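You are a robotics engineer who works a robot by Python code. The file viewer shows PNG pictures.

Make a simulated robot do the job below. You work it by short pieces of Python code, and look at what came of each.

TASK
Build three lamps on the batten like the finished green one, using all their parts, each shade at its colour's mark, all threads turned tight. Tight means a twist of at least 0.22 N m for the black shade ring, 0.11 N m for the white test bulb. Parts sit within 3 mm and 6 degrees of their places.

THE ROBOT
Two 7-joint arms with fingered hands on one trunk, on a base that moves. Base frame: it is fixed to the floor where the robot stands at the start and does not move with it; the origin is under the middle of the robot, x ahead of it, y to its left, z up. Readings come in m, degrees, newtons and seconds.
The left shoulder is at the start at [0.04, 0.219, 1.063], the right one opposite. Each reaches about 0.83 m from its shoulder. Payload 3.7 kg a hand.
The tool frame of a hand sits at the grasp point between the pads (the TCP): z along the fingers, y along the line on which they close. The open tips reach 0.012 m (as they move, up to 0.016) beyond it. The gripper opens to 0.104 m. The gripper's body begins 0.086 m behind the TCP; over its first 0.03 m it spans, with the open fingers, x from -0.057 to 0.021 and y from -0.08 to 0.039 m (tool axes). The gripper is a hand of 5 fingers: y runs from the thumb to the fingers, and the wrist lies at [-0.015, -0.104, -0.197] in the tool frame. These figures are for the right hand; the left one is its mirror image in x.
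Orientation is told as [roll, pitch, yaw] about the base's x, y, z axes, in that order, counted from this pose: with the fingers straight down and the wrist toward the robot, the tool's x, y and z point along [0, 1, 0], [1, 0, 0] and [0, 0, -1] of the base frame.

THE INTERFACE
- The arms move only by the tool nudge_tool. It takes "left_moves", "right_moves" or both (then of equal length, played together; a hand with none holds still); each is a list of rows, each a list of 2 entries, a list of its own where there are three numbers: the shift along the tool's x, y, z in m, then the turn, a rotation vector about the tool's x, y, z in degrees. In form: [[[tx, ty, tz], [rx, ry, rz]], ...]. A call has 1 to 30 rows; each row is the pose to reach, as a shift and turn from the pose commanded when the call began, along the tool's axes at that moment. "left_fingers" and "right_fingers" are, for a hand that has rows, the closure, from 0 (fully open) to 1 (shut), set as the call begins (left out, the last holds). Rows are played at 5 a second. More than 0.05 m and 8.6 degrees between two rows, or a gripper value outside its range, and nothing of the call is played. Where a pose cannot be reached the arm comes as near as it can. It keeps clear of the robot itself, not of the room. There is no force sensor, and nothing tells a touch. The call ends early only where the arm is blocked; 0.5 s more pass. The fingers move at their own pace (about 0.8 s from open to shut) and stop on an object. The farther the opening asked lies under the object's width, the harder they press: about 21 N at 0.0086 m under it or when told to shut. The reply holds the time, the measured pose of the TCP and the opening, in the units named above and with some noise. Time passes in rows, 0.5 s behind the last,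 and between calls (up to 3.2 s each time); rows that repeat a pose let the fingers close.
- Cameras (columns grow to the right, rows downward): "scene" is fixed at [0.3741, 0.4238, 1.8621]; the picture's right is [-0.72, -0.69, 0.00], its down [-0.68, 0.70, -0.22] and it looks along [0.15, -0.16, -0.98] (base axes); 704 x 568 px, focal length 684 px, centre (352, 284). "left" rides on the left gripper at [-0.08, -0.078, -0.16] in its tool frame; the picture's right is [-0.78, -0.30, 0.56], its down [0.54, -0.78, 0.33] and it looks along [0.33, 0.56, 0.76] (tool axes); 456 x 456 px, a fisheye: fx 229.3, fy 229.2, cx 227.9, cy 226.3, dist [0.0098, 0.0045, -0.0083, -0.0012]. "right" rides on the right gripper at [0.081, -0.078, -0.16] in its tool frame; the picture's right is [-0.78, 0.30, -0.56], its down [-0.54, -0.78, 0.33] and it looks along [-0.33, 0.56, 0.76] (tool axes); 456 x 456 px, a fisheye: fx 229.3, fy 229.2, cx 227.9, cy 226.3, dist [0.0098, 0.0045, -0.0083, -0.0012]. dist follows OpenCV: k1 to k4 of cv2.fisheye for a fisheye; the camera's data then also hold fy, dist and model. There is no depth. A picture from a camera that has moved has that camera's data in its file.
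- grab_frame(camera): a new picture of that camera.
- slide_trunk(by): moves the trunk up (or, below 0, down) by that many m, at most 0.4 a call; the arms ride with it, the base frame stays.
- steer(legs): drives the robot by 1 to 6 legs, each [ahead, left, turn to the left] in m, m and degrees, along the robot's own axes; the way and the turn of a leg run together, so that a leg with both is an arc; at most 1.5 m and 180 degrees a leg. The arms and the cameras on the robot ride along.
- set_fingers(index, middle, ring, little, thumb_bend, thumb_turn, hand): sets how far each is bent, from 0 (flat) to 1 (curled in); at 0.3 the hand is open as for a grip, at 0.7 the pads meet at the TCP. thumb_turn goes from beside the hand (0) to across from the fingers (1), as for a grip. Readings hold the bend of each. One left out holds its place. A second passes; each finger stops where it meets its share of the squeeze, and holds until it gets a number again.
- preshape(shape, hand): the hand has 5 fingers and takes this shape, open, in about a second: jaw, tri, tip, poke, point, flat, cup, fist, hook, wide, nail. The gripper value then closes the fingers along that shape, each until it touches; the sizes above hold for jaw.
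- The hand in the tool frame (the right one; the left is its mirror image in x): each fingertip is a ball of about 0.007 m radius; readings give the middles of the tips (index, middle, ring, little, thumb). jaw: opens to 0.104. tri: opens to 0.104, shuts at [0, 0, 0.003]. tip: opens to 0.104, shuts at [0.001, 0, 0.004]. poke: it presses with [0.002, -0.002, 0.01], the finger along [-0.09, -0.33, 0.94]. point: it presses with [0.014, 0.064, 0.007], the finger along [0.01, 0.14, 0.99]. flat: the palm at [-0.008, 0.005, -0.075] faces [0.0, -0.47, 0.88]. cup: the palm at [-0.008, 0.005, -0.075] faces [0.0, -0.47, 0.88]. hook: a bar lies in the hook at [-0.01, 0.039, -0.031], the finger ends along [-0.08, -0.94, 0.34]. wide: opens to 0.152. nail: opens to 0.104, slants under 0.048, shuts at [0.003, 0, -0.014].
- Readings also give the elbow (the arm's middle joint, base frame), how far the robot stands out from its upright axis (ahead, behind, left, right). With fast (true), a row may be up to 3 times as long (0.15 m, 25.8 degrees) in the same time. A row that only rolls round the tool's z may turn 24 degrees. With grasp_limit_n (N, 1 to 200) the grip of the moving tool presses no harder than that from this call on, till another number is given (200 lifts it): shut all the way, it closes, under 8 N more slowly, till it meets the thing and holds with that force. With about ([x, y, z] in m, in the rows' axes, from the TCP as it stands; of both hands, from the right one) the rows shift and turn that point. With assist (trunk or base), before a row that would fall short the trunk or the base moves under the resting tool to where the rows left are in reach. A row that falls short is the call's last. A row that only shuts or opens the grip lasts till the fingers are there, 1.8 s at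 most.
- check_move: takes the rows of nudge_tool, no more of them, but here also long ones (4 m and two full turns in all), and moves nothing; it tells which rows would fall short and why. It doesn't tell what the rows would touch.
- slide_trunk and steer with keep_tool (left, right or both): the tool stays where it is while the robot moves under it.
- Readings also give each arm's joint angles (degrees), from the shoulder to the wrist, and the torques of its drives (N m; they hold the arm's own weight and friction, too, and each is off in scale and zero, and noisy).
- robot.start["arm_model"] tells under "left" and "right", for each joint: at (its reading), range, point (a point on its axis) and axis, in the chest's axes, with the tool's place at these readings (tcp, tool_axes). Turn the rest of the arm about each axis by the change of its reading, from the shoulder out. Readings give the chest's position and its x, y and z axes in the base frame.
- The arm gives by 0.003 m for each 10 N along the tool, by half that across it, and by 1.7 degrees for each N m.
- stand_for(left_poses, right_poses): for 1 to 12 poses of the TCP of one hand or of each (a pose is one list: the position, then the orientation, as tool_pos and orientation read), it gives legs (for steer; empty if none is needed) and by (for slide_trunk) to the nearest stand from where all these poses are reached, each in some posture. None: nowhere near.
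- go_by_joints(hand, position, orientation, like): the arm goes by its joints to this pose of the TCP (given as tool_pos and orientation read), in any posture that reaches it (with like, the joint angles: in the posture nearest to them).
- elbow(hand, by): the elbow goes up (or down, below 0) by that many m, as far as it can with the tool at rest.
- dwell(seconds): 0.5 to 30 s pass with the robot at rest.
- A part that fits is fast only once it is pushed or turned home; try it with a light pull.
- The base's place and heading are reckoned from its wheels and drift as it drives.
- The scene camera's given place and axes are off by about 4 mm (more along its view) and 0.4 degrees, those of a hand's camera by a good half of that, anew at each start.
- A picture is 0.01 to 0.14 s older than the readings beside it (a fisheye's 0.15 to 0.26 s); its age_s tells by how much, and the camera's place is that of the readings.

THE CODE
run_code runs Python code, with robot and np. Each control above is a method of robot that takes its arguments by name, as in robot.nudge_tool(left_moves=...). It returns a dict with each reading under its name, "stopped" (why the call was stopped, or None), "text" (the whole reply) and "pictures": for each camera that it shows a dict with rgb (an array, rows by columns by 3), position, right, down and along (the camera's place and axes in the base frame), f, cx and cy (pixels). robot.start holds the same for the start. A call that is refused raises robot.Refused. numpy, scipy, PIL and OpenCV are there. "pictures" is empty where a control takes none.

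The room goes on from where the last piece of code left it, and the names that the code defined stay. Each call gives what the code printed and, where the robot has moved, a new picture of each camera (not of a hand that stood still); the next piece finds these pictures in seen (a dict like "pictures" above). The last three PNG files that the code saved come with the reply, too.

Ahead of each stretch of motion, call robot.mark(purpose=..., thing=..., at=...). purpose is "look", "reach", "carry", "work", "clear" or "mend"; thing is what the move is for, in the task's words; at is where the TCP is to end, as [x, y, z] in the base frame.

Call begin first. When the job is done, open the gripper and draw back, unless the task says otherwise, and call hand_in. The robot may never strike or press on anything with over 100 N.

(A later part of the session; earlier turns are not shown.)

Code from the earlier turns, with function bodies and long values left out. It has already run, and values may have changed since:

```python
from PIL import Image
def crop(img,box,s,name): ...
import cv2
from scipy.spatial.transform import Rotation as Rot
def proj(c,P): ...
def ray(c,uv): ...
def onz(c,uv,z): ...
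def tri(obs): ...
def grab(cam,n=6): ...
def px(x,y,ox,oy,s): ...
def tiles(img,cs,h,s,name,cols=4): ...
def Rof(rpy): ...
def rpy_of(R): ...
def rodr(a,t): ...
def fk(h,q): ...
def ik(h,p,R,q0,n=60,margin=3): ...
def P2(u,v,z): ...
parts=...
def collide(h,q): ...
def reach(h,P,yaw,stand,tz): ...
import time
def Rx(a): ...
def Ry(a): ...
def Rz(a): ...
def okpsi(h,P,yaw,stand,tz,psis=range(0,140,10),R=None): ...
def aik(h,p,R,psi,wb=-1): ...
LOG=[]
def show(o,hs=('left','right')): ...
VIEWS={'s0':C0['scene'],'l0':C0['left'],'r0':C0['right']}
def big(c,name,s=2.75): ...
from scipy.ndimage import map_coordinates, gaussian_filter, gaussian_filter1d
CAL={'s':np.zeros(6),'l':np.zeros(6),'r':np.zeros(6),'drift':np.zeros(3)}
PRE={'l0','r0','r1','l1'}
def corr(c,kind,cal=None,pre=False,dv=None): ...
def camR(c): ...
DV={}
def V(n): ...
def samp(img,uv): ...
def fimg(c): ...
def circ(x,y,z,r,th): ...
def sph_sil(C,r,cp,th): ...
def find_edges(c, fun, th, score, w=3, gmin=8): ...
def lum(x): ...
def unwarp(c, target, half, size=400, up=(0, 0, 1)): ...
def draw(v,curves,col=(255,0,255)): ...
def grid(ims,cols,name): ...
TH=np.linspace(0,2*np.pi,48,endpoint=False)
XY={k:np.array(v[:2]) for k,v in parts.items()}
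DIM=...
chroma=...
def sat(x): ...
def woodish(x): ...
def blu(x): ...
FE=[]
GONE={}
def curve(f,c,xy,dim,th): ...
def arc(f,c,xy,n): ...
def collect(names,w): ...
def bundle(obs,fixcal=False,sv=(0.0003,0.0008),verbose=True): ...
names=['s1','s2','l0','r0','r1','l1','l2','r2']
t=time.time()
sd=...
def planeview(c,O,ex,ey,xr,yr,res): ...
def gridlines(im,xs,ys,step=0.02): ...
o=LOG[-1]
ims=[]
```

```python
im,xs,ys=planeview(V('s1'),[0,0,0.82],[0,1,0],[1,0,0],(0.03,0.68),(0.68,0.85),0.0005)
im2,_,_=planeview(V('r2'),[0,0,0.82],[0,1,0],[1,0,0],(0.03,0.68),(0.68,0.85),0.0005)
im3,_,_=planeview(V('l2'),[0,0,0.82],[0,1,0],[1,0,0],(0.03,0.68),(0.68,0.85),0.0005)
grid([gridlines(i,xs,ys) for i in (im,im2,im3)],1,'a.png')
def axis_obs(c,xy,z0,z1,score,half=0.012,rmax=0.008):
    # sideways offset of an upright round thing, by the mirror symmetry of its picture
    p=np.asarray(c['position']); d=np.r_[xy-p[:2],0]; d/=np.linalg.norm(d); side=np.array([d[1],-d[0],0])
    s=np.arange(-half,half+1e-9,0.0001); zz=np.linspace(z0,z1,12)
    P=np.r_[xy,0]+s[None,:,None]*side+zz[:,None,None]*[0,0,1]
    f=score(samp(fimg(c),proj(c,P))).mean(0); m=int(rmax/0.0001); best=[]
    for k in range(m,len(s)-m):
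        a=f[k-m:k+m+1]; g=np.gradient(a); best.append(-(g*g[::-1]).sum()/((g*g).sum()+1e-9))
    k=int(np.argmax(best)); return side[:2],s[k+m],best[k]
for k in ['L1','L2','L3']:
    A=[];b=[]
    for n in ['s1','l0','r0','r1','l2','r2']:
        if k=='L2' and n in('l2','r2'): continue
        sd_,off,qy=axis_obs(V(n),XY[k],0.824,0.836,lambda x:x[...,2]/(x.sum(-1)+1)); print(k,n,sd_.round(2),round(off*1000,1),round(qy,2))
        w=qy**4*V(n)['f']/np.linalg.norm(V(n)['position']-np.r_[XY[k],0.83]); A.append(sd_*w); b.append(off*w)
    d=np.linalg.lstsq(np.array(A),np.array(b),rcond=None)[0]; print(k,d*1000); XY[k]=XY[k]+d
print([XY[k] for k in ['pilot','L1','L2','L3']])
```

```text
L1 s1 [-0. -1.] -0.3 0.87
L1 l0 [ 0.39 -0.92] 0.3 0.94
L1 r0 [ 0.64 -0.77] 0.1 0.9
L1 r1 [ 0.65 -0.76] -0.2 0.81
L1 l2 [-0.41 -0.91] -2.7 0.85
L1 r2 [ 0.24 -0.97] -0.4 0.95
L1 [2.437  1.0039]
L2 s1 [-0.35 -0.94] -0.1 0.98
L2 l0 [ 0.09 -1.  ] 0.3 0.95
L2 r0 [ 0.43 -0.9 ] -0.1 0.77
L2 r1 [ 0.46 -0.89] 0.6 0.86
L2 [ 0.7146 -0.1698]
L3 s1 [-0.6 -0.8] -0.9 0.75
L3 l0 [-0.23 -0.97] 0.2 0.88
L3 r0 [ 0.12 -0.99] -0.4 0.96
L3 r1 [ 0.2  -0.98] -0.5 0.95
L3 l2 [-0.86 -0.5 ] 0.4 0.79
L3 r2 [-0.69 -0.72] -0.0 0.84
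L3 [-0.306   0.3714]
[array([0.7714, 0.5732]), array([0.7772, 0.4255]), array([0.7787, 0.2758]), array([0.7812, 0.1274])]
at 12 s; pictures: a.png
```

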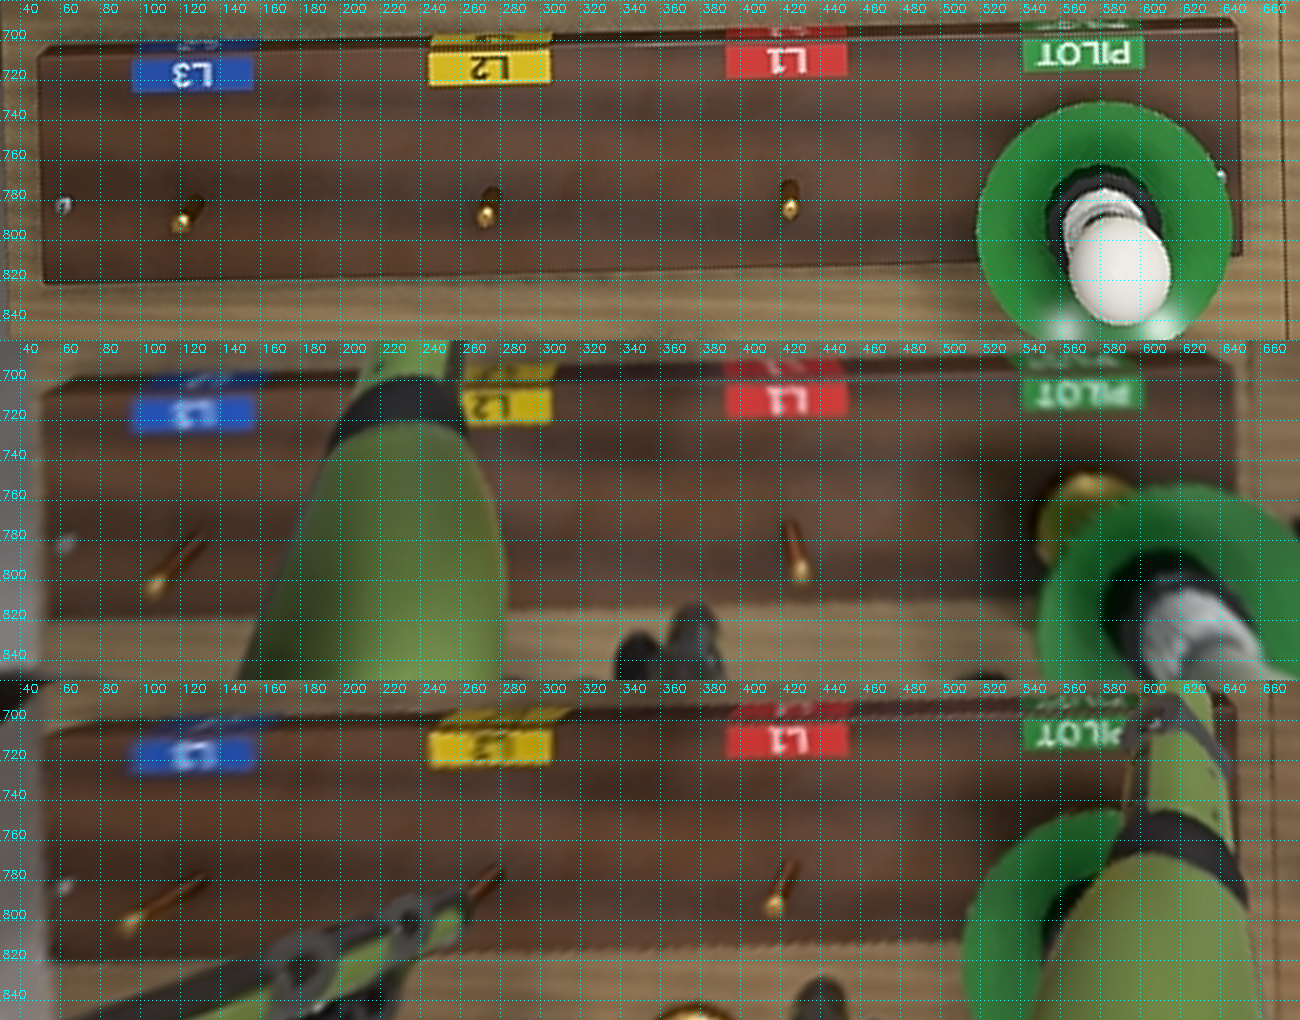

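```python
XY['L1']=np.array([0.7747,0.4246]); XY['L2']=np.array([0.7780,0.2760]); XY['L3']=np.array([0.7812,0.1274])
DIM.update(bat_z=0.82,bat_a=0.022,lab_h=0.030,lab_w=0.008,bat_b=0.0,one=0.03)
for k,v in {'lab3':(0.7175,0.126),'lab2':(0.714,0.2745),'lab1':(0.7105,0.423),'lab0':(0.707,0.5715),'back':(0.8155,0.35)}.items(): XY[k]=np.array(v)
def rect_pts(x,y,dim,th):
    # th in [0,2pi): counter-clockwise round the label: right end, back side, left end, front side
    h,w=dim['lab_h'],0.008; t=(th/(np.pi/2))%4; k=np.floor(t).astype(int); u=2*(t-k)-1
    X=np.choose(k,[u*w,w+0*u,-u*w,-w+0*u]); Y=np.choose(k,[-h+0*u,u*h,h+0*u,-u*h]); a=dim['bat_a']
    return np.stack([x+X*np.cos(a)-Y*np.sin(a),y+X*np.sin(a)+Y*np.cos(a),np.full_like(th,dim['bat_z'])],-1)
def curve(f,c,xy,dim,th):
    x,y=xy[f[0]]
    if f[1]=='c': return circ(x,y,dim[f[2]],dim[f[3]],th)
    if f[1]=='r': return rect_pts(x,y,dim,th)
    if f[1]=='b':
        d=dict(dim); d['lab_h']=0.29; return rect_pts(x-0.008,y,d,th)
    return sph_sil(np.array([x,y,dim[f[2]]]),dim[f[3]],np.asarray(c['position']),th)
_arc=arc
def arc(f,c,xy,n):
    if f[1]=='r': return np.r_[np.linspace(0.3,0.75,4),np.linspace(1.08,1.92,10),np.linspace(2.25,2.7,4)]*np.pi/2
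    if f[1]=='b': return np.linspace(1.01+f[8]*0.2,1.19+f[8]*0.2,12)*np.pi/2
    return _arc(f,c,xy,n)
def brown(o): return (o[:,0]>o[:,1]*1.08)&(lum(o)<110)&(o[:,0]<150)&(o[:,0]>30)
FE+= [('lab1','r','bat_z','one','',lambda x:x[...,0],lambda i,o:(i[:,0]>140)&brown(o),0),
      ('lab2','r','bat_z','one','',lambda x:x[...,1],lambda i,o:(i[:,1]>i[:,2]+40)&(i[:,0]>i[:,1])&brown(o),0),
      ('lab3','r','bat_z','one','',lambda x:x[...,2],lambda i,o:(i[:,2]>i[:,0]+30)&brown(o),0),
      ('lab0','r','bat_z','one','',lambda x:x[...,1]-x[...,0],lambda i,o:(i[:,1]>i[:,0]+20)&brown(o),0)]
FE+=[('back','b','bat_z','one','',lambda x:-x[...,1],lambda i,o:brown(i)&woodish(o)&(o[:,1]>i[:,1]+20)&(o[:,0]>o[:,1]*1.08),0,j) for j in range(4)]
for w in (2,1.5):
    obs=collect(names,w); sd=bundle(obs)
def rep():
    for k in CAL: print(k,(CAL[k]*1000).round(1),(sd[0][k]*1000).round(1))
    print({k:round(float(v)*1000,1) for k,v in DIM.items()})
    print({k:(v*1000).round(1).tolist() for k,v in XY.items()})
    print({k:(v*1000).round(1).tolist() for k,v in DV.items()})
rep()

# ---------- motion ----------
ST={'o':LOG[-1]}
def meas(h,o=None):
    o=o or ST['o']; return np.array(o[h+'_tool_pos']),Rof(o[h+'_orientation'])
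CMD={h:meas(h) for h in ('left','right')}
def yaw_of(R): return rpy_of(R)[2]
def path(h,wps,blend=0.03,start=None):
    # wps: (x,y,z,yaw[,speed 0..1[,blend]]); rounded corners, eased speed; returns list of (p,R)
    p0,Rs=start or CMD[h]; r0=rpy_of(Rs); K=0.044/7.8
    pts=[np.r_[p0,r0[2]*K]]+[np.r_[w[:3],w[3]*K] for w in wps]; sp=[w[4] if len(w)>4 else 1.0 for w in wps]; bl=[w[5] if len(w)>5 else blend for w in wps]
    D=[pts[0]];Vv=[sp[0]]
    for i in range(1,len(pts)):
        a,b=pts[i-1],pts[i]; la=np.linalg.norm(b-a)
        if i<len(pts)-1:
            c=pts[i+1]; lc=np.linalg.norm(c-b); r1=min(bl[i-1],la*0.5); r2=min(bl[i-1],lc*0.5)
            e=b-(b-a)/max(la,1e-9)*r1; g=b+(c-b)/max(lc,1e-9)*r2
        else: e=b
        s0=D[-1]
        for t in np.linspace(0,1,max(2,int(np.linalg.norm(e-s0)/0.0005)+2))[1:]: D.append(s0+(e-s0)*t); Vv.append(sp[i-1])
        if i<len(pts)-1:
            for t in np.linspace(0,1,60)[1:]: D.append((1-t)**2*e+2*t*(1-t)*b+t*t*g); Vv.append(sp[i-1]+(sp[i]-sp[i-1])*t)
    D=np.array(D); dd=np.diff(D,axis=0); ds=np.maximum(np.linalg.norm(dd[:,:3],axis=1),np.abs(dd[:,3]))/0.044+1e-9
    v=np.array(Vv,float); v[0]=v[-1]=0.02; acc=0.4
    for i in range(1,len(v)): v[i]=min(v[i],np.sqrt(v[i-1]**2+2*acc*ds[i-1]))
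    for i in range(len(v)-2,-1,-1): v[i]=min(v[i],np.sqrt(v[i+1]**2+2*acc*ds[i]))
    T=np.r_[0,np.cumsum(2*ds/(v[1:]+v[:-1]))]; n=max(1,int(np.ceil(T[-1]-0.05)))
    tt=np.linspace(0,T[-1],n+1)[1:]; Q=np.stack([np.interp(tt,T,D[:,k]) for k in range(4)],1)
    out=[]
    for j,q in enumerate(Q):
        f=max(0,1-(j+1)/min(n,5)); out.append((q[:3],Rof([r0[0]*f,r0[1]*f,q[3]/K])))
    return out
def rows_of(h,poses):
    p0,Rc=CMD[h]
    return [[list(map(float,Rc.T@(p-p0))),list(map(float,Rot.from_matrix(Rc.T@R).as_rotvec(degrees=True)))] for p,R in poses]
def check(**ps):
    return robot.check_move(**{h+'_moves':rows_of(h,p[:30]) for h,p in ps.items()})['text']
def play(left=None,right=None,lf=None,rf=None,quiet=False,**kw):
    ps={h:list(p) for h,p in (('left',left),('right',right)) if p}
    n=max(len(p) for p in ps.values())
    for p in ps.values(): p+= [p[-1]]*(n-len(p))
    for i0 in range(0,n,30):
        a={h+'_moves':rows_of(h,p[i0:i0+30]) for h,p in ps.items()}
        if lf is not None and i0==0: a['left_fingers']=float(lf)
        if rf is not None and i0==0: a['right_fingers']=float(rf)
        o=robot.nudge_tool(**a,**kw); LOG.append(o); ST['o']=o
        for h,p in ps.items(): CMD[h]=p[i0:i0+30][-1]
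        if o['stopped']: print('STOPPED',o['stopped']); break
    if not quiet:
        for h in ps: stat(h,n)
    return o
def stat(h,n=''):
    o=ST['o']; print('t',o['time'],n,h,o[h+'_tool_pos'],o[h+'_orientation'],'err',((meas(h)[0]-CMD[h][0])*1000).round(1),'open',o[h+'_opening'],'q',np.round(o[h+'_joint angles']).astype(int).tolist(),'tq',o[h+'_joint torques'],'chest z',o['chest position'][2])
def did(o): LOG.append(o); ST['o']=o; return o
pp=path('right',[(0.6432,0.3355,0.87,25)]); print(len(pp),check(right=pp))
```

```text
{'s1': (710, 0.13), 's2': (675, 0.12), 'l0': (554, 0.12), 'r0': (546, 0.13), 'r1': (733, 0.18), 'l1': (375, 0.14), 'l2': (546, 0.15), 'r2': (568, 0.15)}
{'s1': (701, 0.12), 's2': (672, 0.12), 'l0': (549, 0.12), 'r0': (547, 0.13), 'r1': (734, 0.19), 'l1': (376, 0.15), 'l2': (548, 0.15), 'r2': (568, 0.15)}
s [-5.1 -4.7 -4.2 -3.6  4.4 -3.7] [1.7 1.6 2.5 1.5 1.5 2.2]
l [-2.9  0.   1.9 -2.8  5.2 -2.8] [0.9 0.7 1.  1.4 1.1 1.7]
r [ 0.8  1.8  0.6  0.2 -0.3 -3.5] [0.8 0.7 1.  1.4 1.1 1.7]
drift [-0.7  1.7  3.8] [0.9 1.1 0.8]
{'sh_z': 813.3, 'sh_r': 60.4, 'shh_z': 800.8, 'shh_r': 20.2, 'bu_z': 858.3, 'bu_r': 22.2, 'sl_z': 832.8, 'sl_r': 19.1, 'sli_r': 13.4, 'slf_z': 804.7, 'slf_r': 25.1, 'cp_z': 827.1, 'cp_r': 19.6, 'cpi_r': 15.6, 'in_z': 833.1, 'in_r': 14.4, 'ro_z': 804.5, 'ro_r': 27.6, 'roh_z': 809.4, 'roh_r': 5.1, 'ri_z': 810.6, 'ri_r': 27.2, 'rii_r': 20.0, 'rib_z': 800.1, 'gs_z': 878.8, 'gb_z': 926.1, 'bat_z': 819.1, 'bat_a': 23.9, 'lab_h': 30.5, 'lab_w': 8.0, 'bat_b': 0.0, 'one': 30.0}
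{'roseA': [643.3, 335.5], 'roseB': [887.9, 367.5], 'roseC': [914.4, 167.2], 'capA': [432.8, 222.4], 'capB': [530.7, 620.2], 'capC': [909.4, 442.4], 'insA': [628.9, 403.9], 'insB': [552.5, 226.6], 'insC': [573.1, 102.6], 'shellA': [626.3, 620.2], 'shellB': [434.9, 575.7], 'shellC': [435.1, 482.7], 'red': [471.5, 125.2], 'blue': [498.6, 322.4], 'yellow': [556.5, 506.7], 'ringA': [898.0, 278.6], 'ringB': [894.3, 532.3], 'ringC': [895.9, 627.1], 'bulbA': [629.1, 215.1], 'bulbB': [630.9, 140.8], 'bulbC': [632.5, 66.7], 'L1': [774.7, 424.6], 'L2': [778.0, 276.0], 'L3': [781.2, 127.4], 'pilot': [771.6, 573.3], 'lab3': [718.0, 125.7], 'lab2': [714.9, 274.4], 'lab1': [710.9, 423.1], 'lab0': [707.7, 571.9], 'back': [815.5, 347.8]}
{'l0': [-0.1, -0.2, -0.4, 0.2, -0.1, -0.3], 'r0': [0.2, 0.5, -0.1, -0.3, 0.0, -0.7], 'r1': [-0.3, -0.2, 0.2, -0.5, 0.2, 0.5], 'l1': [0.1, 0.5, 0.9, -0.0, 0.4, -0.9], 'l2': [-0.1, -0.3, -0.4, -0.3, -0.1, 1.1], 'r2': [0.1, -0.2, -0.0, 0.8, -0.3, 0.1]}
5 every row is in reach
right fingertips at the last pose, as now bent (base frame): [[0.692, 0.366, 0.869], [0.7, 0.351, 0.868], [0.708, 0.336, 0.872], [0.712, 0.321, 0.891], [0.589, 0.311, 0.869]]
at 12 s; pictures: scene
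```

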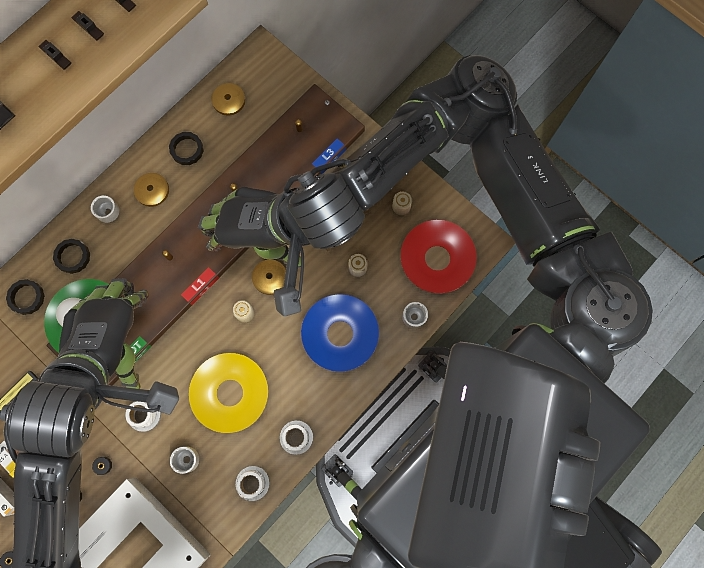

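```python
robot.mark(purpose='reach',thing='brass rose',at=[0.643,0.336,0.815])
o=did(robot.preshape(shape='tri',hand='right')); print(o['right_fingertips'],o['right_bend'],o['right_opening'])
def tcp_for(h,xy,yaw,gx=0.002):
    # TCP place that puts a round part's axis between index and middle finger
    sx=-1 if h=='right' else 1
    return np.asarray(xy)-(Rof([0,0,yaw])@np.array([sx*gx,0,0]))[:2]
g=tcp_for('right',XY['roseA'],25)
o=play(right=path('right',[(*g,0.85,25)]),rf=0.3); print(o['right_fingertips'],o['right_bend'])
VIEWS['r3']=grab('right',6); VIEWS['l3']=grab('left',6)
big(VIEWS['r3'],'a.png'); big(VIEWS['l3'],'b.png')
```

```text
[[0.0086, 0.058, 0.0027], [-0.0087, 0.0582, 0.0043], [-0.0252, -0.0069, -0.0525], [-0.0371, -0.0098, -0.0557], [-0.0003, -0.0581, 0.0028]] [0.31, 0.3, 0.93, 0.92, 0.3, 0.97] 0.1023
t 14.8 6 right [0.6415, 0.337, 0.8523] [0.1, -0.1, 24.9] err [-0.9 -0.3  2.3] open 0.0727 q [72, 26, -73, 121, 46, -89, 63] tq [13.03, -1.17, 5.78, 1.31, -0.81, 0.4, 0.04] chest z 1.0604
[[0.0089, 0.044, 0.0045], [-0.009, 0.0443, 0.0044], [-0.0248, -0.0069, -0.0548], [-0.0356, -0.0076, -0.0624], [-0.0001, -0.0444, 0.0026]] [0.41, 0.42, 0.95, 0.96, 0.43, 0.99]
at 15 s; pictures: scene, right, a.png, b.png
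```

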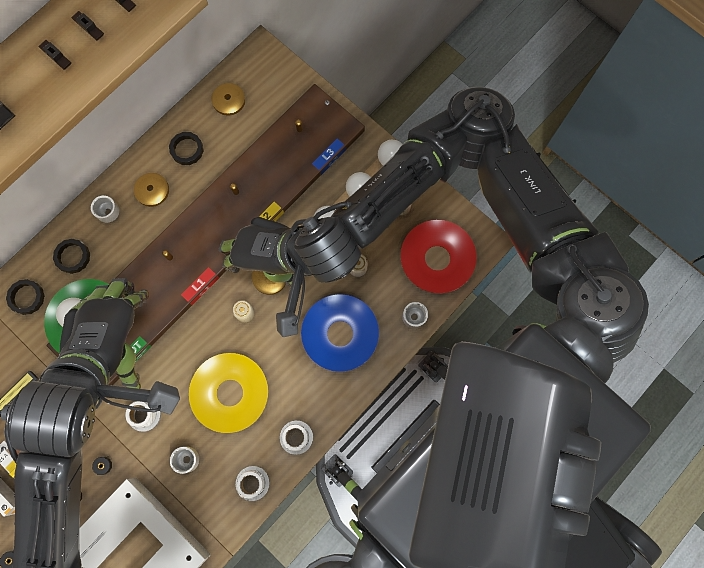

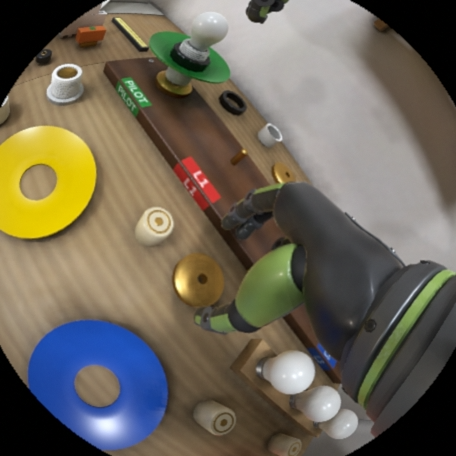

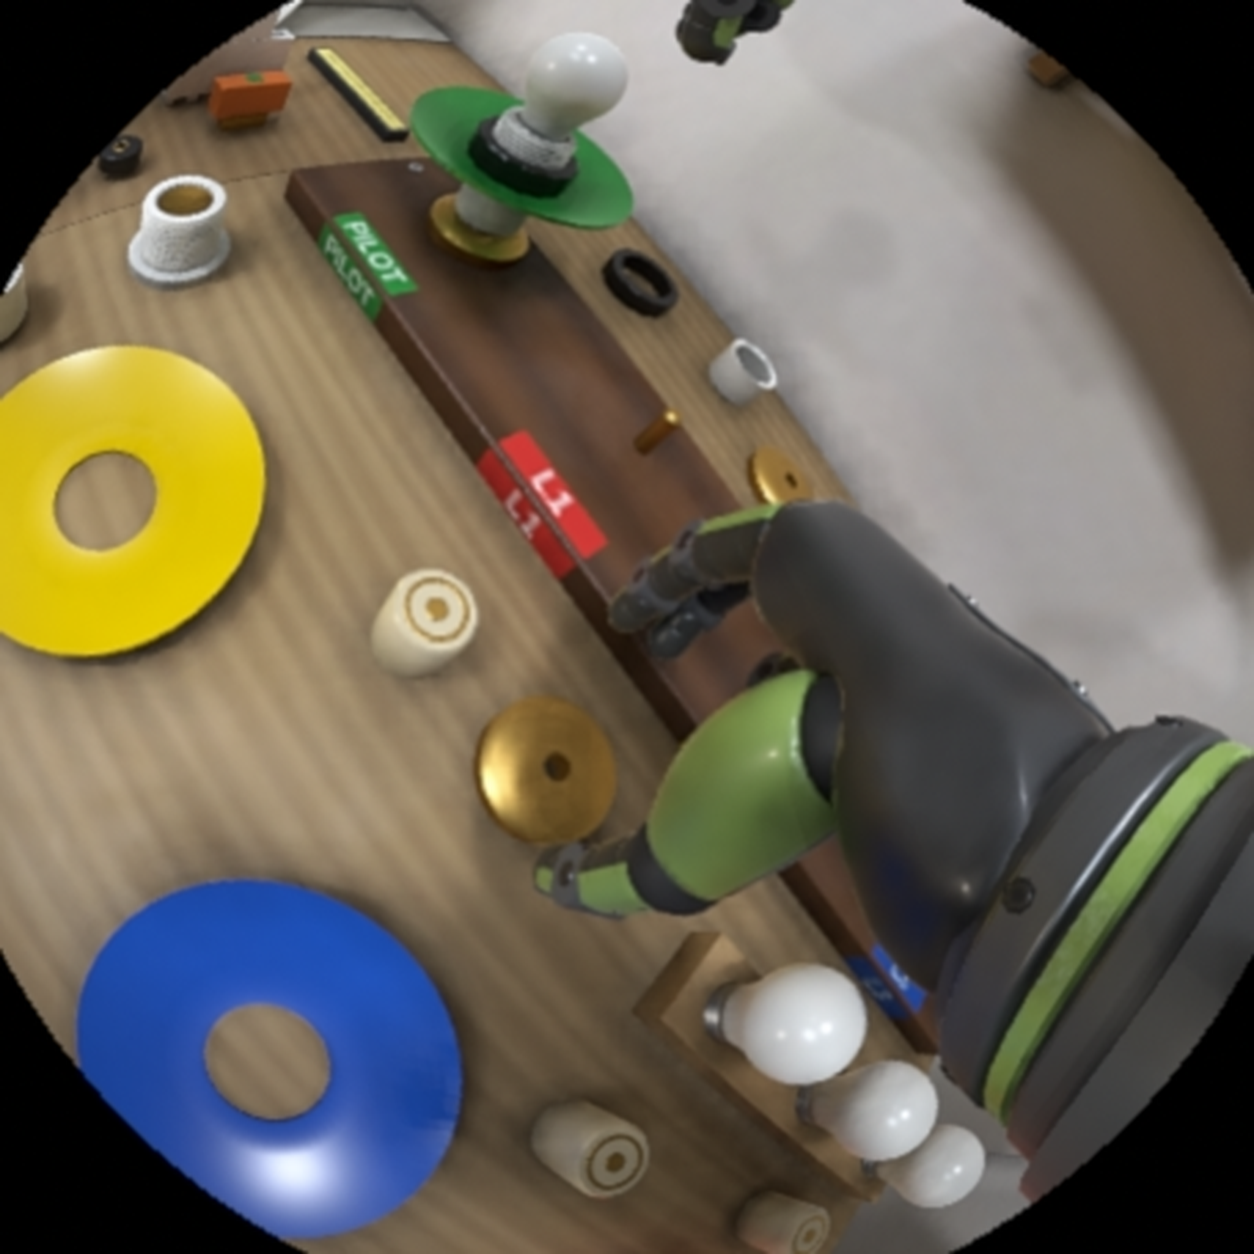

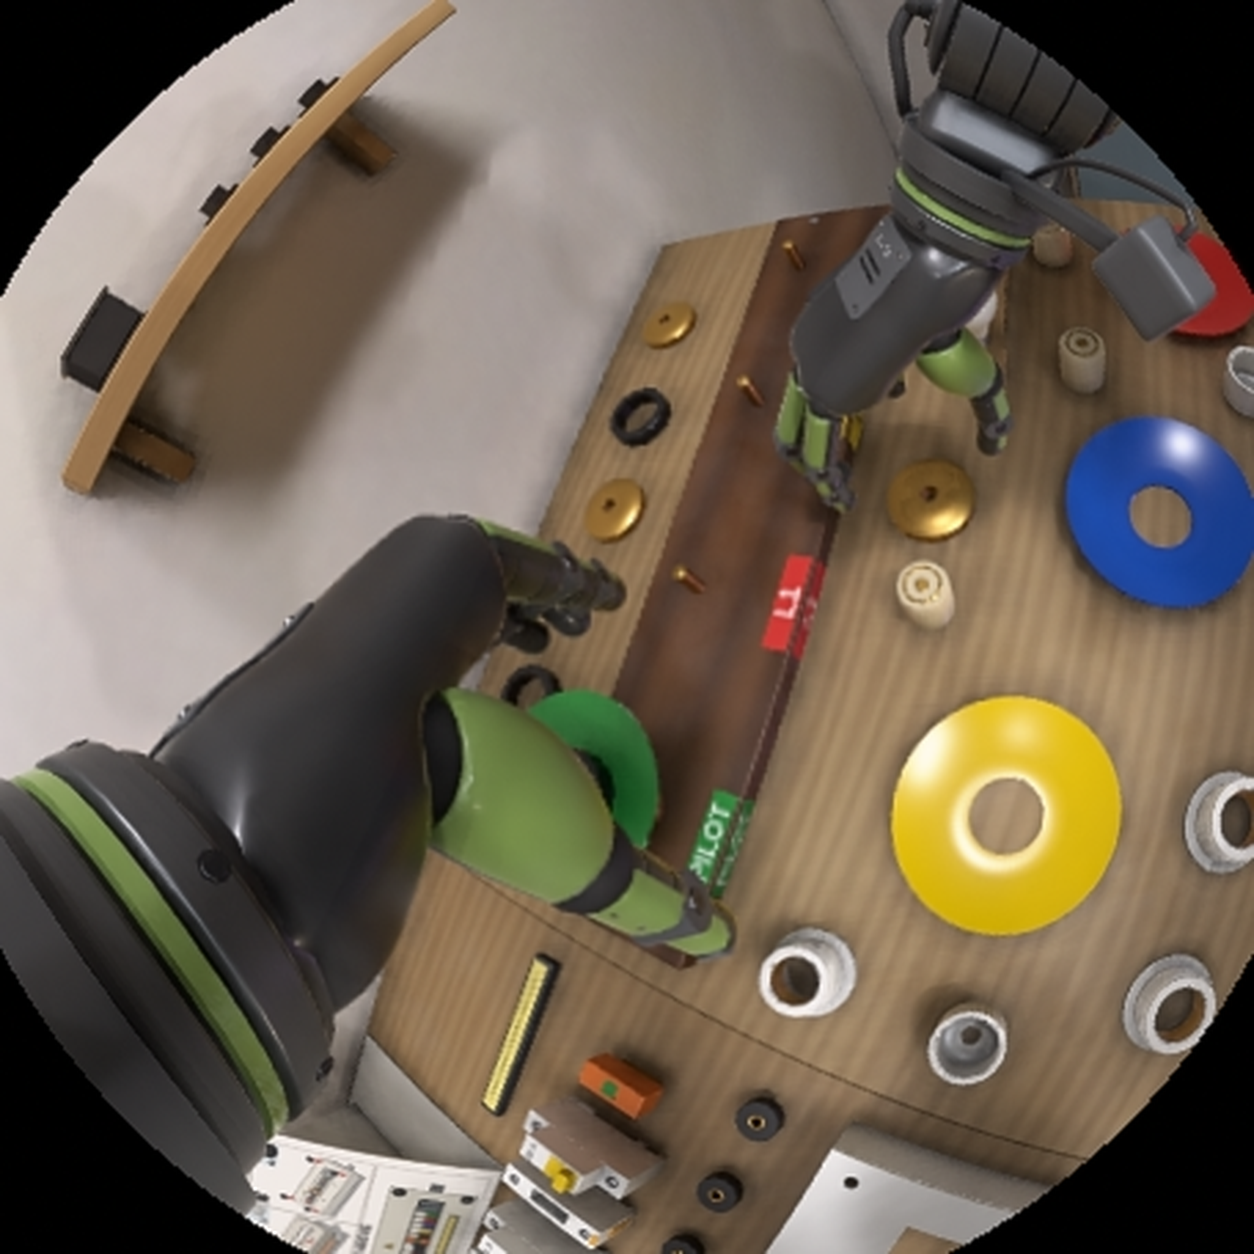

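```python
names=['s1','l0','r0','r1','l1','l2','r2','r3','l3']
for w in (2.5,1.5):
    obs=collect(names,w); sd=bundle(obs)
rep()
c=V('r3'); o=ST['o']; p,R=meas('right'); print(c['position'],VIEWS['r3']['position'],p+R@[0.081,-0.078,-0.16])
ims=[]
v=unwarp(c,[0.7716,0.5733,0.875],0.08,640); ims.append(draw(v,[circ(*XY['pilot'],z,r,TH) for z,r in[(0.819,0.0275),(0.829,0.0195),(0.8788,0.0604),(0.876,0.027),(0.892,0.0195)]],(255,0,255)))
v=unwarp(c,p+[0,0,-0.01],0.075,640); tips=p+np.array(o['right_fingertips'])@R.T
ims.append(draw(v,[sph_sil(t,0.007,c['position'],TH[::2]) for t in tips[[0,1,4]]]+[circ(*XY['roseA'],0.7995,0.0275,TH),circ(*XY['roseA'],0.8094,0.005,TH[::3])],(255,0,255)))
v=unwarp(c,[0.888,0.3675,0.805],0.04,640); ims.append(v['rgb'])
c=V('l3'); v=unwarp(c,p+[0,0,0.02],0.09,640); ims.append(draw(v,[sph_sil(t,0.007,c['position'],TH[::2]) for t in tips],(255,0,255)))
grid(ims,2,'a.png')
```

```text
{'s1': (715, 0.14), 'l0': (552, 0.12), 'r0': (547, 0.13), 'r1': (731, 0.18), 'l1': (384, 0.14), 'l2': (548, 0.15), 'r2': (568, 0.16), 'r3': (99, 0.56), 'l3': (472, 0.13)}
{'s1': (702, 0.13), 'l0': (550, 0.12), 'r0': (547, 0.13), 'r1': (733, 0.18), 'l1': (376, 0.14), 'l2': (547, 0.15), 'r2': (568, 0.16), 'r3': (180, 0.21), 'l3': (479, 0.12)}
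s [-3.1 -4.2 -9.3 -2.8  3.8 -3.1] [1.9 1.8 2.2 1.6 1.7 2.1]
l [-3.3  0.3  2.5 -2.7  5.4 -2.6] [0.9 0.6 1.  1.4 1.1 1.7]
r [ 1.1  1.5  0.5  0.4  0.  -3.5] [0.8 0.7 1.  1.3 1.1 1.7]
drift [-3.1 -1.   3.5] [0.9 0.9 0.7]
{'sh_z': 810.6, 'sh_r': 60.9, 'shh_z': 798.1, 'shh_r': 20.3, 'bu_z': 856.1, 'bu_r': 22.4, 'sl_z': 830.2, 'sl_r': 19.2, 'sli_r': 13.5, 'slf_z': 801.8, 'slf_r': 25.2, 'cp_z': 824.6, 'cp_r': 19.8, 'cpi_r': 15.6, 'in_z': 830.6, 'in_r': 14.5, 'ro_z': 801.8, 'ro_r': 27.7, 'roh_z': 807.4, 'roh_r': 5.2, 'ri_z': 807.9, 'ri_r': 27.3, 'rii_r': 20.0, 'rib_z': 797.1, 'gs_z': 876.8, 'gb_z': 924.2, 'bat_z': 816.4, 'bat_a': 24.5, 'lab_h': 30.8, 'lab_w': 8.0, 'bat_b': 0.0, 'one': 30.0}
{'roseA': [643.7, 334.4], 'roseB': [890.1, 366.5], 'roseC': [916.9, 164.8], 'capA': [431.5, 220.5], 'capB': [530.5, 621.1], 'capC': [912.0, 442.1], 'insA': [629.3, 403.4], 'insB': [552.1, 224.7], 'insC': [572.9, 99.7], 'shellA': [626.6, 621.2], 'shellB': [433.8, 576.4], 'shellC': [434.1, 482.8], 'red': [470.5, 122.6], 'blue': [497.9, 321.3], 'yellow': [556.3, 506.9], 'ringA': [900.6, 276.9], 'ringB': [896.9, 532.5], 'ringC': [898.6, 628.0], 'bulbA': [629.4, 213.1], 'bulbB': [631.2, 138.2], 'bulbC': [632.7, 63.6], 'L1': [774.7, 424.6], 'L2': [778.0, 276.0], 'L3': [781.2, 127.4], 'pilot': [773.0, 573.8], 'lab3': [719.2, 122.9], 'lab2': [716.0, 272.8], 'lab1': [712.0, 422.5], 'lab0': [708.8, 572.5], 'back': [817.1, 347.2]}
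{'l0': [-0.4, -0.3, -0.6, 0.6, -1.0, -0.6], 'r0': [0.3, 0.4, -0.1, -0.4, 0.1, -0.6], 'r1': [-0.3, 0.2, 0.3, -1.5, 0.2, 0.3], 'l1': [0.0, 0.6, 0.8, -0.5, 0.3, -0.9], 'l2': [0.2, -0.2, -0.9, -0.3, 0.5, 1.1], 'r2': [-0.2, 0.6, 0.1, -0.6, -0.6, -0.2], 'r3': [0.2, -1.2, -0.2, 2.5, 0.3, 0.4], 'l3': [0.1, -0.1, 0.7, 0.2, 0.4, 0.3]}
[0.5367 0.3761 1.0122] [0.5358 0.3772 1.0118] [0.5365 0.3773 1.0123]
at 15 s; pictures: a.png
```

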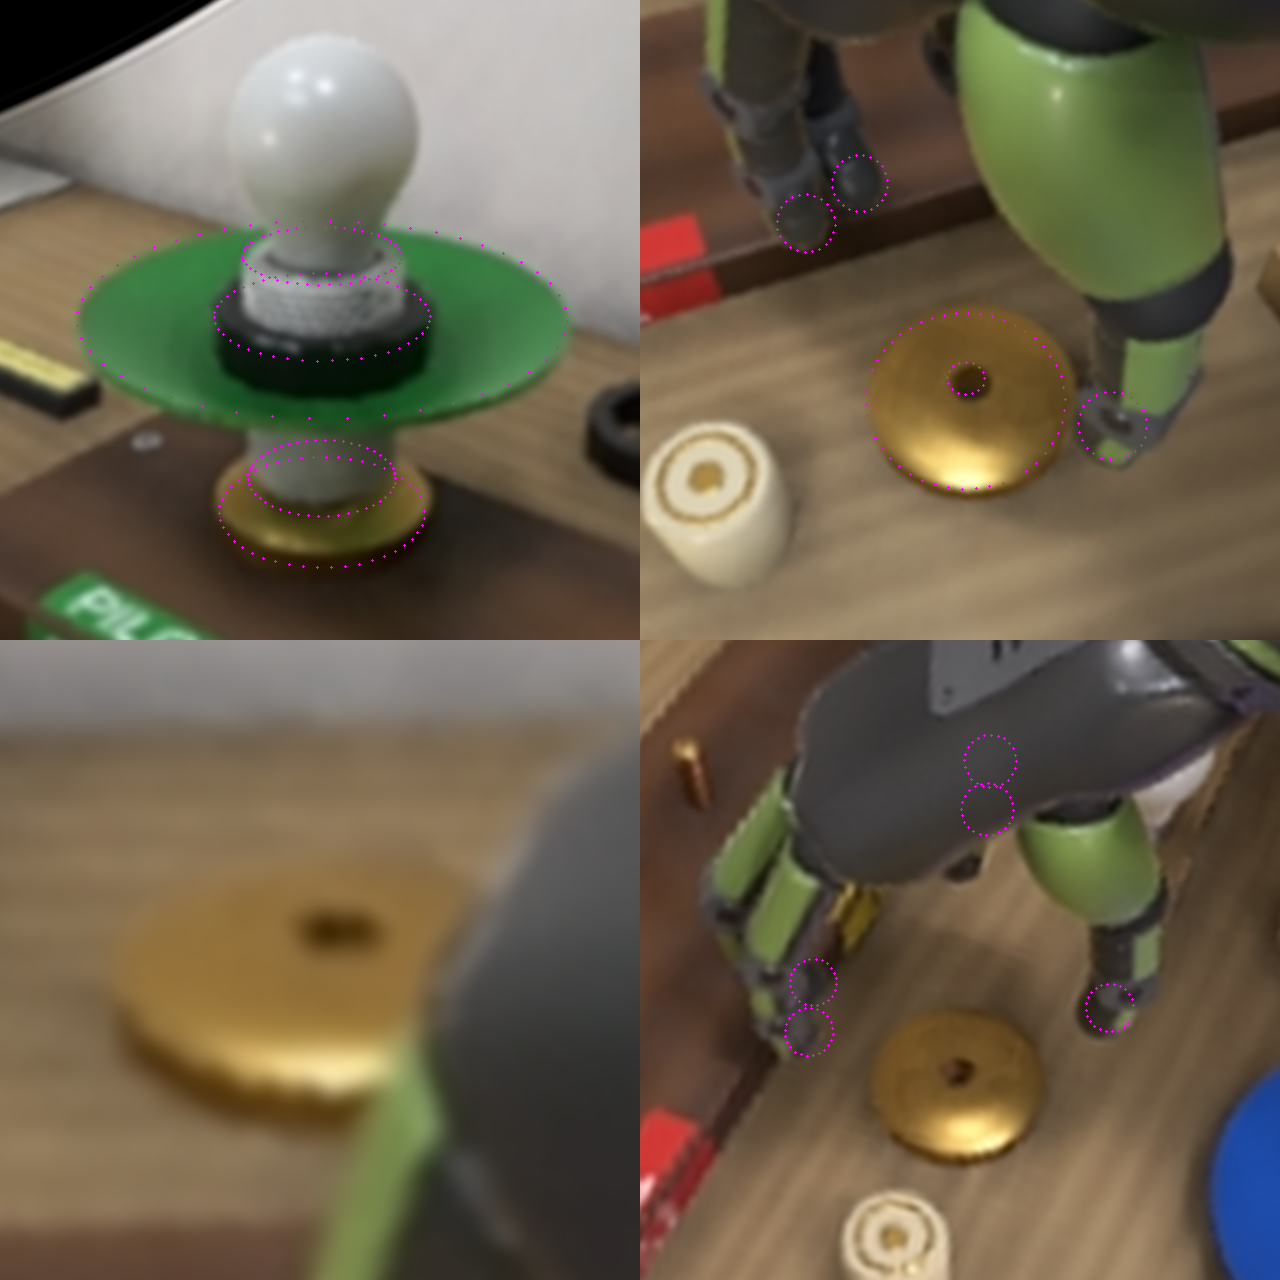

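```python
old=VIEWS['r3']
VIEWS['r3']=grab('right',6); VIEWS['l3']=grab('left',6); DV.pop('r3'); DV.pop('l3')
print(old['position'],VIEWS['r3']['position'],old['age_s'],VIEWS['r3']['age_s'],seen['right']['position'],seen['right']['age_s'])
a=cv2.cvtColor(old['rgb'],cv2.COLOR_RGB2GRAY).astype(np.float32); b=cv2.cvtColor(VIEWS['r3']['rgb'],cv2.COLOR_RGB2GRAY).astype(np.float32)
print(cv2.phaseCorrelate(a[150:320,60:230],b[150:320,60:230]))
for w in (3,2,1.5):
    obs=collect(names,w); sd=bundle(obs)
rep()
```

```text
[0.5358 0.3772 1.0118] [0.5358 0.3772 1.0118] 0.215 0.215 [0.5358 0.3772 1.0118] 0.215
((-0.005859156625746209, -0.012132403718609908), 1.0007622445659874)
{'s1': (717, 0.14), 'l0': (554, 0.12), 'r0': (547, 0.13), 'r1': (729, 0.18), 'l1': (386, 0.15), 'l2': (540, 0.15), 'r2': (568, 0.16), 'r3': (339, 0.22), 'l3': (477, 0.13)}
{'s1': (714, 0.14), 'l0': (554, 0.12), 'r0': (546, 0.13), 'r1': (734, 0.18), 'l1': (376, 0.14), 'l2': (548, 0.15), 'r2': (568, 0.15), 'r3': (390, 0.17), 'l3': (467, 0.13)}
{'s1': (701, 0.13), 'l0': (550, 0.12), 'r0': (547, 0.13), 'r1': (736, 0.18), 'l1': (376, 0.15), 'l2': (548, 0.15), 'r2': (568, 0.15), 'r3': (390, 0.17), 'l3': (478, 0.13)}
s [-3.6 -4.7 -6.2 -3.5  4.2 -2.9] [1.9 1.7 2.1 1.5 1.7 2.1]
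l [-2.9 -0.1  2.7 -2.6  5.7 -2.4] [0.9 0.6 1.  1.4 1.1 1.7]
r [ 1.   1.3  1.   0.7 -0.2 -3.5] [0.8 0.7 1.  1.3 1.  1.7]
drift [-2.8  0.1  3.4] [0.9 0.9 0.7]
{'sh_z': 811.9, 'sh_r': 60.6, 'shh_z': 799.3, 'shh_r': 20.3, 'bu_z': 856.9, 'bu_r': 22.4, 'sl_z': 831.2, 'sl_r': 19.2, 'sli_r': 13.4, 'slf_z': 803.2, 'slf_r': 25.1, 'cp_z': 825.6, 'cp_r': 19.7, 'cpi_r': 15.5, 'in_z': 831.7, 'in_r': 14.4, 'ro_z': 803.2, 'ro_r': 27.7, 'roh_z': 808.6, 'roh_r': 5.2, 'ri_z': 809.2, 'ri_r': 27.2, 'rii_r': 20.0, 'rib_z': 798.5, 'gs_z': 877.6, 'gb_z': 924.7, 'bat_z': 817.6, 'bat_a': 24.1, 'lab_h': 30.6, 'lab_w': 8.0, 'bat_b': 0.0, 'one': 30.0}
{'roseA': [643.0, 334.5], 'roseB': [888.2, 366.5], 'roseC': [914.7, 165.5], 'capA': [431.6, 221.0], 'capB': [530.3, 620.1], 'capC': [910.1, 441.6], 'insA': [628.6, 403.1], 'insB': [551.7, 225.2], 'insC': [572.3, 100.7], 'shellA': [626.2, 620.1], 'shellB': [434.0, 575.6], 'shellC': [434.2, 482.4], 'red': [470.4, 123.5], 'blue': [497.7, 321.4], 'yellow': [556.0, 506.3], 'ringA': [898.7, 277.2], 'ringB': [895.0, 531.8], 'ringC': [896.8, 626.8], 'bulbA': [628.6, 213.7], 'bulbB': [630.3, 139.1], 'bulbC': [632.0, 64.8], 'L1': [774.7, 424.6], 'L2': [778.0, 276.0], 'L3': [781.2, 127.4], 'pilot': [771.9, 572.9], 'lab3': [718.0, 123.9], 'lab2': [714.8, 273.1], 'lab1': [711.0, 422.3], 'lab0': [707.9, 571.5], 'back': [815.6, 346.0]}
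{'l0': [-0.3, -0.2, -0.5, 0.3, -0.9, -0.7], 'r0': [0.2, 0.6, -0.1, -0.7, 0.1, -0.8], 'r1': [-0.2, 0.2, 0.2, -1.4, 0.4, 0.5], 'l1': [-0.2, 0.7, 0.8, -0.6, -0.2, -0.8], 'l2': [0.3, -0.3, -0.9, -0.2, 0.7, 1.1], 'r2': [-0.2, 0.9, -0.4, -1.4, -0.7, -0.0], 'r3': [0.2, -1.6, 0.3, 3.5, 0.3, 0.2], 'l3': [0.2, -0.2, 0.7, 0.3, 0.6, 0.3]}
at 15 s; pictures: none, as the robot has not moved
```

```python
import inspect
LOOSE={'r3'}
def bundle(obs,sv=(0.0003,0.0008),verbose=True):
    ks=[k for k in XY if any(o[0][0]==k for n in obs for o in obs[n])]; ds=[d for d in DIM if d not in('one','lab_w','bat_b','rii_r')]; vs=[n for n in obs if n[0]!='s']
    x0=np.r_[CAL['s'],CAL['l'],CAL['r'],CAL['drift'],np.ravel([XY[k] for k in ks]),[DIM[d] for d in ds],np.ravel([DV.get(n,np.zeros(6)) for n in vs])]
    def un(x):
        cal={'s':x[:6],'l':x[6:12],'r':x[12:18],'drift':x[18:21]}; i=21
        xy={k:x[i+2*j:i+2*j+2] for j,k in enumerate(ks)}; i+=2*len(ks)
        dim={d:x[i+j] for j,d in enumerate(ds)}; i+=len(ds)
        dv={n:x[i+6*j:i+6*j+6] for j,n in enumerate(vs)}; return cal,xy,dim,dv
    sig=np.r_[[.004,.004,.008],[.007]*3,[.002]*3,[.004]*3,[.002]*3,[.004]*3,[.01,.01,.02],[.01]*(2*len(ks)),[.01]*len(ds),np.ravel([np.array([sv[0]]*3+[sv[1]]*3)*(8 if n in LOOSE else 1) for n in vs])]
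    mu=x0.copy(); mu[:21]=0; mu[21+2*len(ks)+len(ds):]=0
    E={n:(np.vstack([o[2] for o in obs[n]]),np.vstack([o[3] for o in obs[n]])) for n in obs}
    def rv(n,cal,xy,dim,dv):
        c=corr(VIEWS[n],n[0],cal,n in PRE,dv.get(n))
        P=np.vstack([curve(o[0],c,xy,dim,o[1]) for o in obs[n]])
        return ((proj(c,P)-E[n][0])*E[n][1]).sum(1)
    x=x0.copy(); N=len(x); nb=21+2*len(ks)+len(ds)
    for it in range(3):
        H=np.diag(1/sig**2); g=(x-mu)/sig**2; st={}
        for n in obs:
            r=rv(n,*un(x)); idx=list(range({'s':0,'l':6,'r':12}[n[0]],{'s':6,'l':12,'r':18}[n[0]]))+(list(range(18,21)) if n in PRE else [])+list(range(21,nb))+([nb+6*vs.index(n)+j for j in range(6)] if n in vs else [])
            J=np.zeros((len(r),N))
            for i in idx:
                xx=x.copy(); xx[i]+=1e-5; J[:,i]=(rv(n,*un(xx))-r)/1e-5
            wt=1/(1+(r/0.5)**2)/0.6**2
            H+=J.T@(J*wt[:,None]); g+=J.T@(r*wt); st[n]=(len(r),round(float(np.median(np.abs(r))),2))
        x=x-np.linalg.solve(H,g)
    cal,xy,dim,dv=un(x); CAL.update(cal); XY.update(xy); DIM.update(dim); DV.update(dv)
    sd=un(np.sqrt(np.diag(np.linalg.inv(H))))
    for k,j in (('L1','lab1'),('L2','lab2'),('L3','lab3')): XY[k]=batmap(STUD[k])
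    if verbose: print(st)
    return sd
def batframe():
    Lb=np.array([XY['lab%d'%i] for i in range(4)]); d=Lb[0]-Lb[3]+0.33*(Lb[1]-Lb[2]); d/=np.linalg.norm(d); return Lb.mean(0),np.array([d[1],-d[0]]),d
def batmap(s): c,a,b=batframe(); return c+s[0]*a+s[1]*b
# studs in the labels' frame, from the fit in which they were measured
c_=np.mean([[718.0,125.7],[714.9,274.4],[710.9,423.1],[707.7,571.9]],0)/1000; b_=np.array([-10.3-1.3,446.2+49.1]); b_/=np.linalg.norm(b_); a_=np.array([b_[1],-b_[0]])
STUD={k:np.array([(np.array(v)-c_)@a_,(np.array(v)-c_)@b_]) for k,v in {'L1':(0.7748,0.4246),'L2':(0.7781,0.2760),'L3':(0.7813,0.1274)}.items()}; print(STUD)
for w in (3,2,1.5):
    obs=collect(names,w); sd=bundle(obs)
rep()
```

```text
{'L1': array([0.0637, 0.0744]), 'L2': array([ 0.0635, -0.0743]), 'L3': array([ 0.0632, -0.2229])}
{'s1': (723, 0.14), 'l0': (554, 0.12), 'r0': (545, 0.14), 'r1': (731, 0.19), 'l1': (386, 0.14), 'l2': (540, 0.15), 'r2': (568, 0.15), 'r3': (395, 0.17), 'l3': (477, 0.13)}
{'s1': (713, 0.13), 'l0': (553, 0.12), 'r0': (546, 0.14), 'r1': (735, 0.19), 'l1': (376, 0.14), 'l2': (548, 0.15), 'r2': (569, 0.15), 'r3': (392, 0.16), 'l3': (467, 0.13)}
{'s1': (702, 0.13), 'l0': (550, 0.12), 'r0': (546, 0.14), 'r1': (735, 0.19), 'l1': (376, 0.14), 'l2': (548, 0.14), 'r2': (568, 0.15), 'r3': (391, 0.16), 'l3': (478, 0.13)}
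s [-3.7 -3.8 -4.  -3.1  2.9 -3.8] [1.9 1.7 2.5 1.6 1.7 2.2]
l [-3.1  0.2  2.2 -2.8  5.1 -2.8] [0.9 0.6 1.  1.4 1.1 1.7]
r [ 0.5  1.5  0.4  0.6  0.1 -3.6] [0.8 0.7 1.  1.4 1.1 1.7]
drift [-1.1  1.7  4.1] [0.9 1.  0.7]
{'sh_z': 813.5, 'sh_r': 60.4, 'shh_z': 800.9, 'shh_r': 20.2, 'bu_z': 858.4, 'bu_r': 22.3, 'sl_z': 832.8, 'sl_r': 19.1, 'sli_r': 13.4, 'slf_z': 804.9, 'slf_r': 25.0, 'cp_z': 827.1, 'cp_r': 19.6, 'cpi_r': 15.5, 'in_z': 833.2, 'in_r': 14.4, 'ro_z': 805.1, 'ro_r': 27.6, 'roh_z': 810.5, 'roh_r': 5.2, 'ri_z': 811.2, 'ri_r': 27.1, 'rii_r': 20.0, 'rib_z': 800.4, 'gs_z': 879.3, 'gb_z': 926.2, 'bat_z': 819.4, 'bat_a': 24.9, 'lab_h': 30.5, 'lab_w': 8.0, 'bat_b': 0.0, 'one': 30.0}
{'roseA': [643.1, 336.0], 'roseB': [887.5, 368.2], 'roseC': [914.1, 167.9], 'capA': [432.6, 222.7], 'capB': [530.5, 620.5], 'capC': [909.4, 443.1], 'insA': [628.7, 404.3], 'insB': [552.3, 227.0], 'insC': [573.0, 103.0], 'shellA': [626.1, 620.6], 'shellB': [434.6, 576.0], 'shellC': [435.0, 483.1], 'red': [471.4, 125.6], 'blue': [498.4, 322.8], 'yellow': [556.3, 507.1], 'ringA': [897.9, 279.2], 'ringB': [894.1, 532.9], 'ringC': [895.8, 627.6], 'bulbA': [628.8, 215.6], 'bulbB': [630.6, 141.3], 'bulbC': [632.4, 67.2], 'L1': [774.6, 425.1], 'L2': [778.0, 276.5], 'L3': [781.2, 127.9], 'pilot': [771.2, 573.6], 'lab3': [717.9, 126.2], 'lab2': [714.7, 274.9], 'lab1': [710.7, 423.6], 'lab0': [707.5, 572.3], 'back': [815.3, 344.4]}
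{'l0': [-0.1, -0.2, -0.5, 0.6, -0.3, -0.6], 'r0': [0.2, 0.5, -0.1, -0.3, -0.1, -0.6], 'r1': [-0.2, -0.2, 0.3, -0.6, 0.4, 0.6], 'l1': [0.0, 0.5, 0.8, -0.2, 0.3, -0.7], 'l2': [0.0, -0.2, -0.9, -0.5, 0.3, 1.0], 'r2': [-0.0, -0.2, -0.1, 0.8, -0.4, -0.1], 'r3': [0.6, -3.4, 0.4, 5.2, 0.3, -0.8], 'l3': [-0.1, -0.1, 0.7, 0.0, -0.0, 0.2]}
at 15 s; pictures: none, as the robot has not moved
```

```python
TILT={'left':np.zeros(3),'right':np.zeros(3)}   # wanted lean of the tool, rotation vector in tool axes, degrees
def split(R):
    y=np.degrees(np.arctan2(R[1,1]-R[0,0],R[0,1]+R[1,0])); return y,Rot.from_matrix(Rof([0,0,y]).T@R).as_rotvec(degrees=True)
def ori(yaw,tilt): return Rof([0,0,yaw])@Rot.from_rotvec(tilt,degrees=True).as_matrix()
def path(h,wps,blend=0.03,start=None,hold=0,tilt=None,acc=0.4):
    p0,Rs=start or CMD[h]; y0,t0=split(Rs); K=0.044/7.8; t1=TILT[h] if tilt is None else np.asarray(tilt,float)
    pts=[np.r_[p0,y0*K]]+[np.r_[w[:3],w[3]*K] for w in wps]; sp=[w[4] if len(w)>4 else 1.0 for w in wps]; bl=[w[5] if len(w)>5 else blend for w in wps]
    D=[pts[0]];Vv=[sp[0]]
    for i in range(1,len(pts)):
        a,b=pts[i-1],pts[i]; la=np.linalg.norm(b-a)
        if i<len(pts)-1:
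            c=pts[i+1]; lc=np.linalg.norm(c-b); r1=min(bl[i-1],la*(0.5 if i>1 else 0.9)); r2=min(bl[i-1],lc*(0.5 if i<len(pts)-2 else 0.9))
            e=b-(b-a)/max(la,1e-9)*r1; g=b+(c-b)/max(lc,1e-9)*r2
        else: e=b
        s0=D[-1]
        for t in np.linspace(0,1,max(12,int(np.linalg.norm(e-s0)/0.0005)+2))[1:]: D.append(s0+(e-s0)*t); Vv.append(sp[i-1])
        if i<len(pts)-1:
            for t in np.linspace(0,1,60)[1:]: D.append((1-t)**2*e+2*t*(1-t)*b+t*t*g); Vv.append(sp[i-1]+(sp[i]-sp[i-1])*t)
    D=np.array(D); dd=np.diff(D,axis=0); ds=np.maximum(np.linalg.norm(dd[:,:3],axis=1),np.abs(dd[:,3]))/0.044+1e-9
    v=np.array(Vv,float); v[0]=v[-1]=0.01
    for i in range(1,len(v)): v[i]=min(v[i],np.sqrt(v[i-1]**2+2*acc*ds[i-1]))
    for i in range(len(v)-2,-1,-1): v[i]=min(v[i],np.sqrt(v[i+1]**2+2*0.7*acc*ds[i]))
    T=np.r_[0,np.cumsum(2*ds/(v[1:]+v[:-1]))]; n=max(1,int(np.ceil(T[-1]-0.05)))
    tt=np.linspace(0,T[-1],n+1)[1:]; Q=np.stack([np.interp(tt,T,D[:,k]) for k in range(4)],1)
    out=[]
    for j,q in enumerate(Q):
        f=min(1,(j+1)/max(1,int(n*0.7))); out.append((q[:3],ori(q[3]/K,t0+(t1-t0)*f)))
    return out+[out[-1]]*hold
def sync(h,k=1.0,kr=0.5):
    p,R=meas(h); p0,Rc=CMD[h]; CMD[h]=(p0+k*(p-p0),Rc@Rot.from_rotvec(kr*Rot.from_matrix(Rc.T@R).as_rotvec()).as_matrix())
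def stay(h,n=1): return [CMD[h]]*n
def stat(h,n=''):
    o=ST['o']; y,t=split(meas(h)[1]); print('t',o['time'],'rows',n,h,o[h+'_tool_pos'],'yaw %.1f'%y,'lean',t[:2].round(1),'err',((meas(h)[0]-CMD[h][0])*1000).round(1),'open',o[h+'_opening'],'q',np.round(o[h+'_joint angles']).astype(int).tolist(),'tq',o[h+'_joint torques'],'chest z',o['chest position'][2])
def tips(h): return np.array(ST['o'][h+'_fingertips'])[[0,1,4]].tolist()
print(split(ori(25,[-1.3,0.5,0])))
sync('right',0.8)
TILT['right']=np.array([-1.3,0,0])
o=play(right=path('right',[(*XY['roseA'],0.8108,25,0.4)])); print(tips('right'))
o=play(right=stay('right'),rf=1,grasp_limit_n=8); print(tips('right'))
```

```text
(np.float64(25.0), array([-1.3,  0.5,  0. ]))
t 16.0 rows 4 right [0.6435, 0.3389, 0.8225] yaw 25.1 lean [-0.5  0.3] err [ 0.4  2.9 11.7] open 0.0727 q [69, 27, -76, 120, 42, -85, 63] tq [5.53, 1.18, -2.01, -0.66, 0.8, -0.95, -0.44] chest z 1.0619
[[0.0094, 0.0436, 0.0039], [-0.009, 0.0443, 0.0044], [0.0001, -0.0457, 0.0032]]
t 21.1 rows 1 right [0.6377, 0.3377, 0.8229] yaw 25.2 lean [0.2 0.3] err [-5.4  1.7 12.1] open 0.0162 q [69, 27, -76, 120, 42, -85, 63] tq [7.14, 1.73, 0.24, -2.12, -1.06, -0.01, -0.2] chest z 1.0635
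[[0.0071, -0.0014, 0.0025], [-0.0093, -0.0015, 0.0016], [-0.001, -0.0405, 0.0039]]
at 21 s; pictures: scene, right
```

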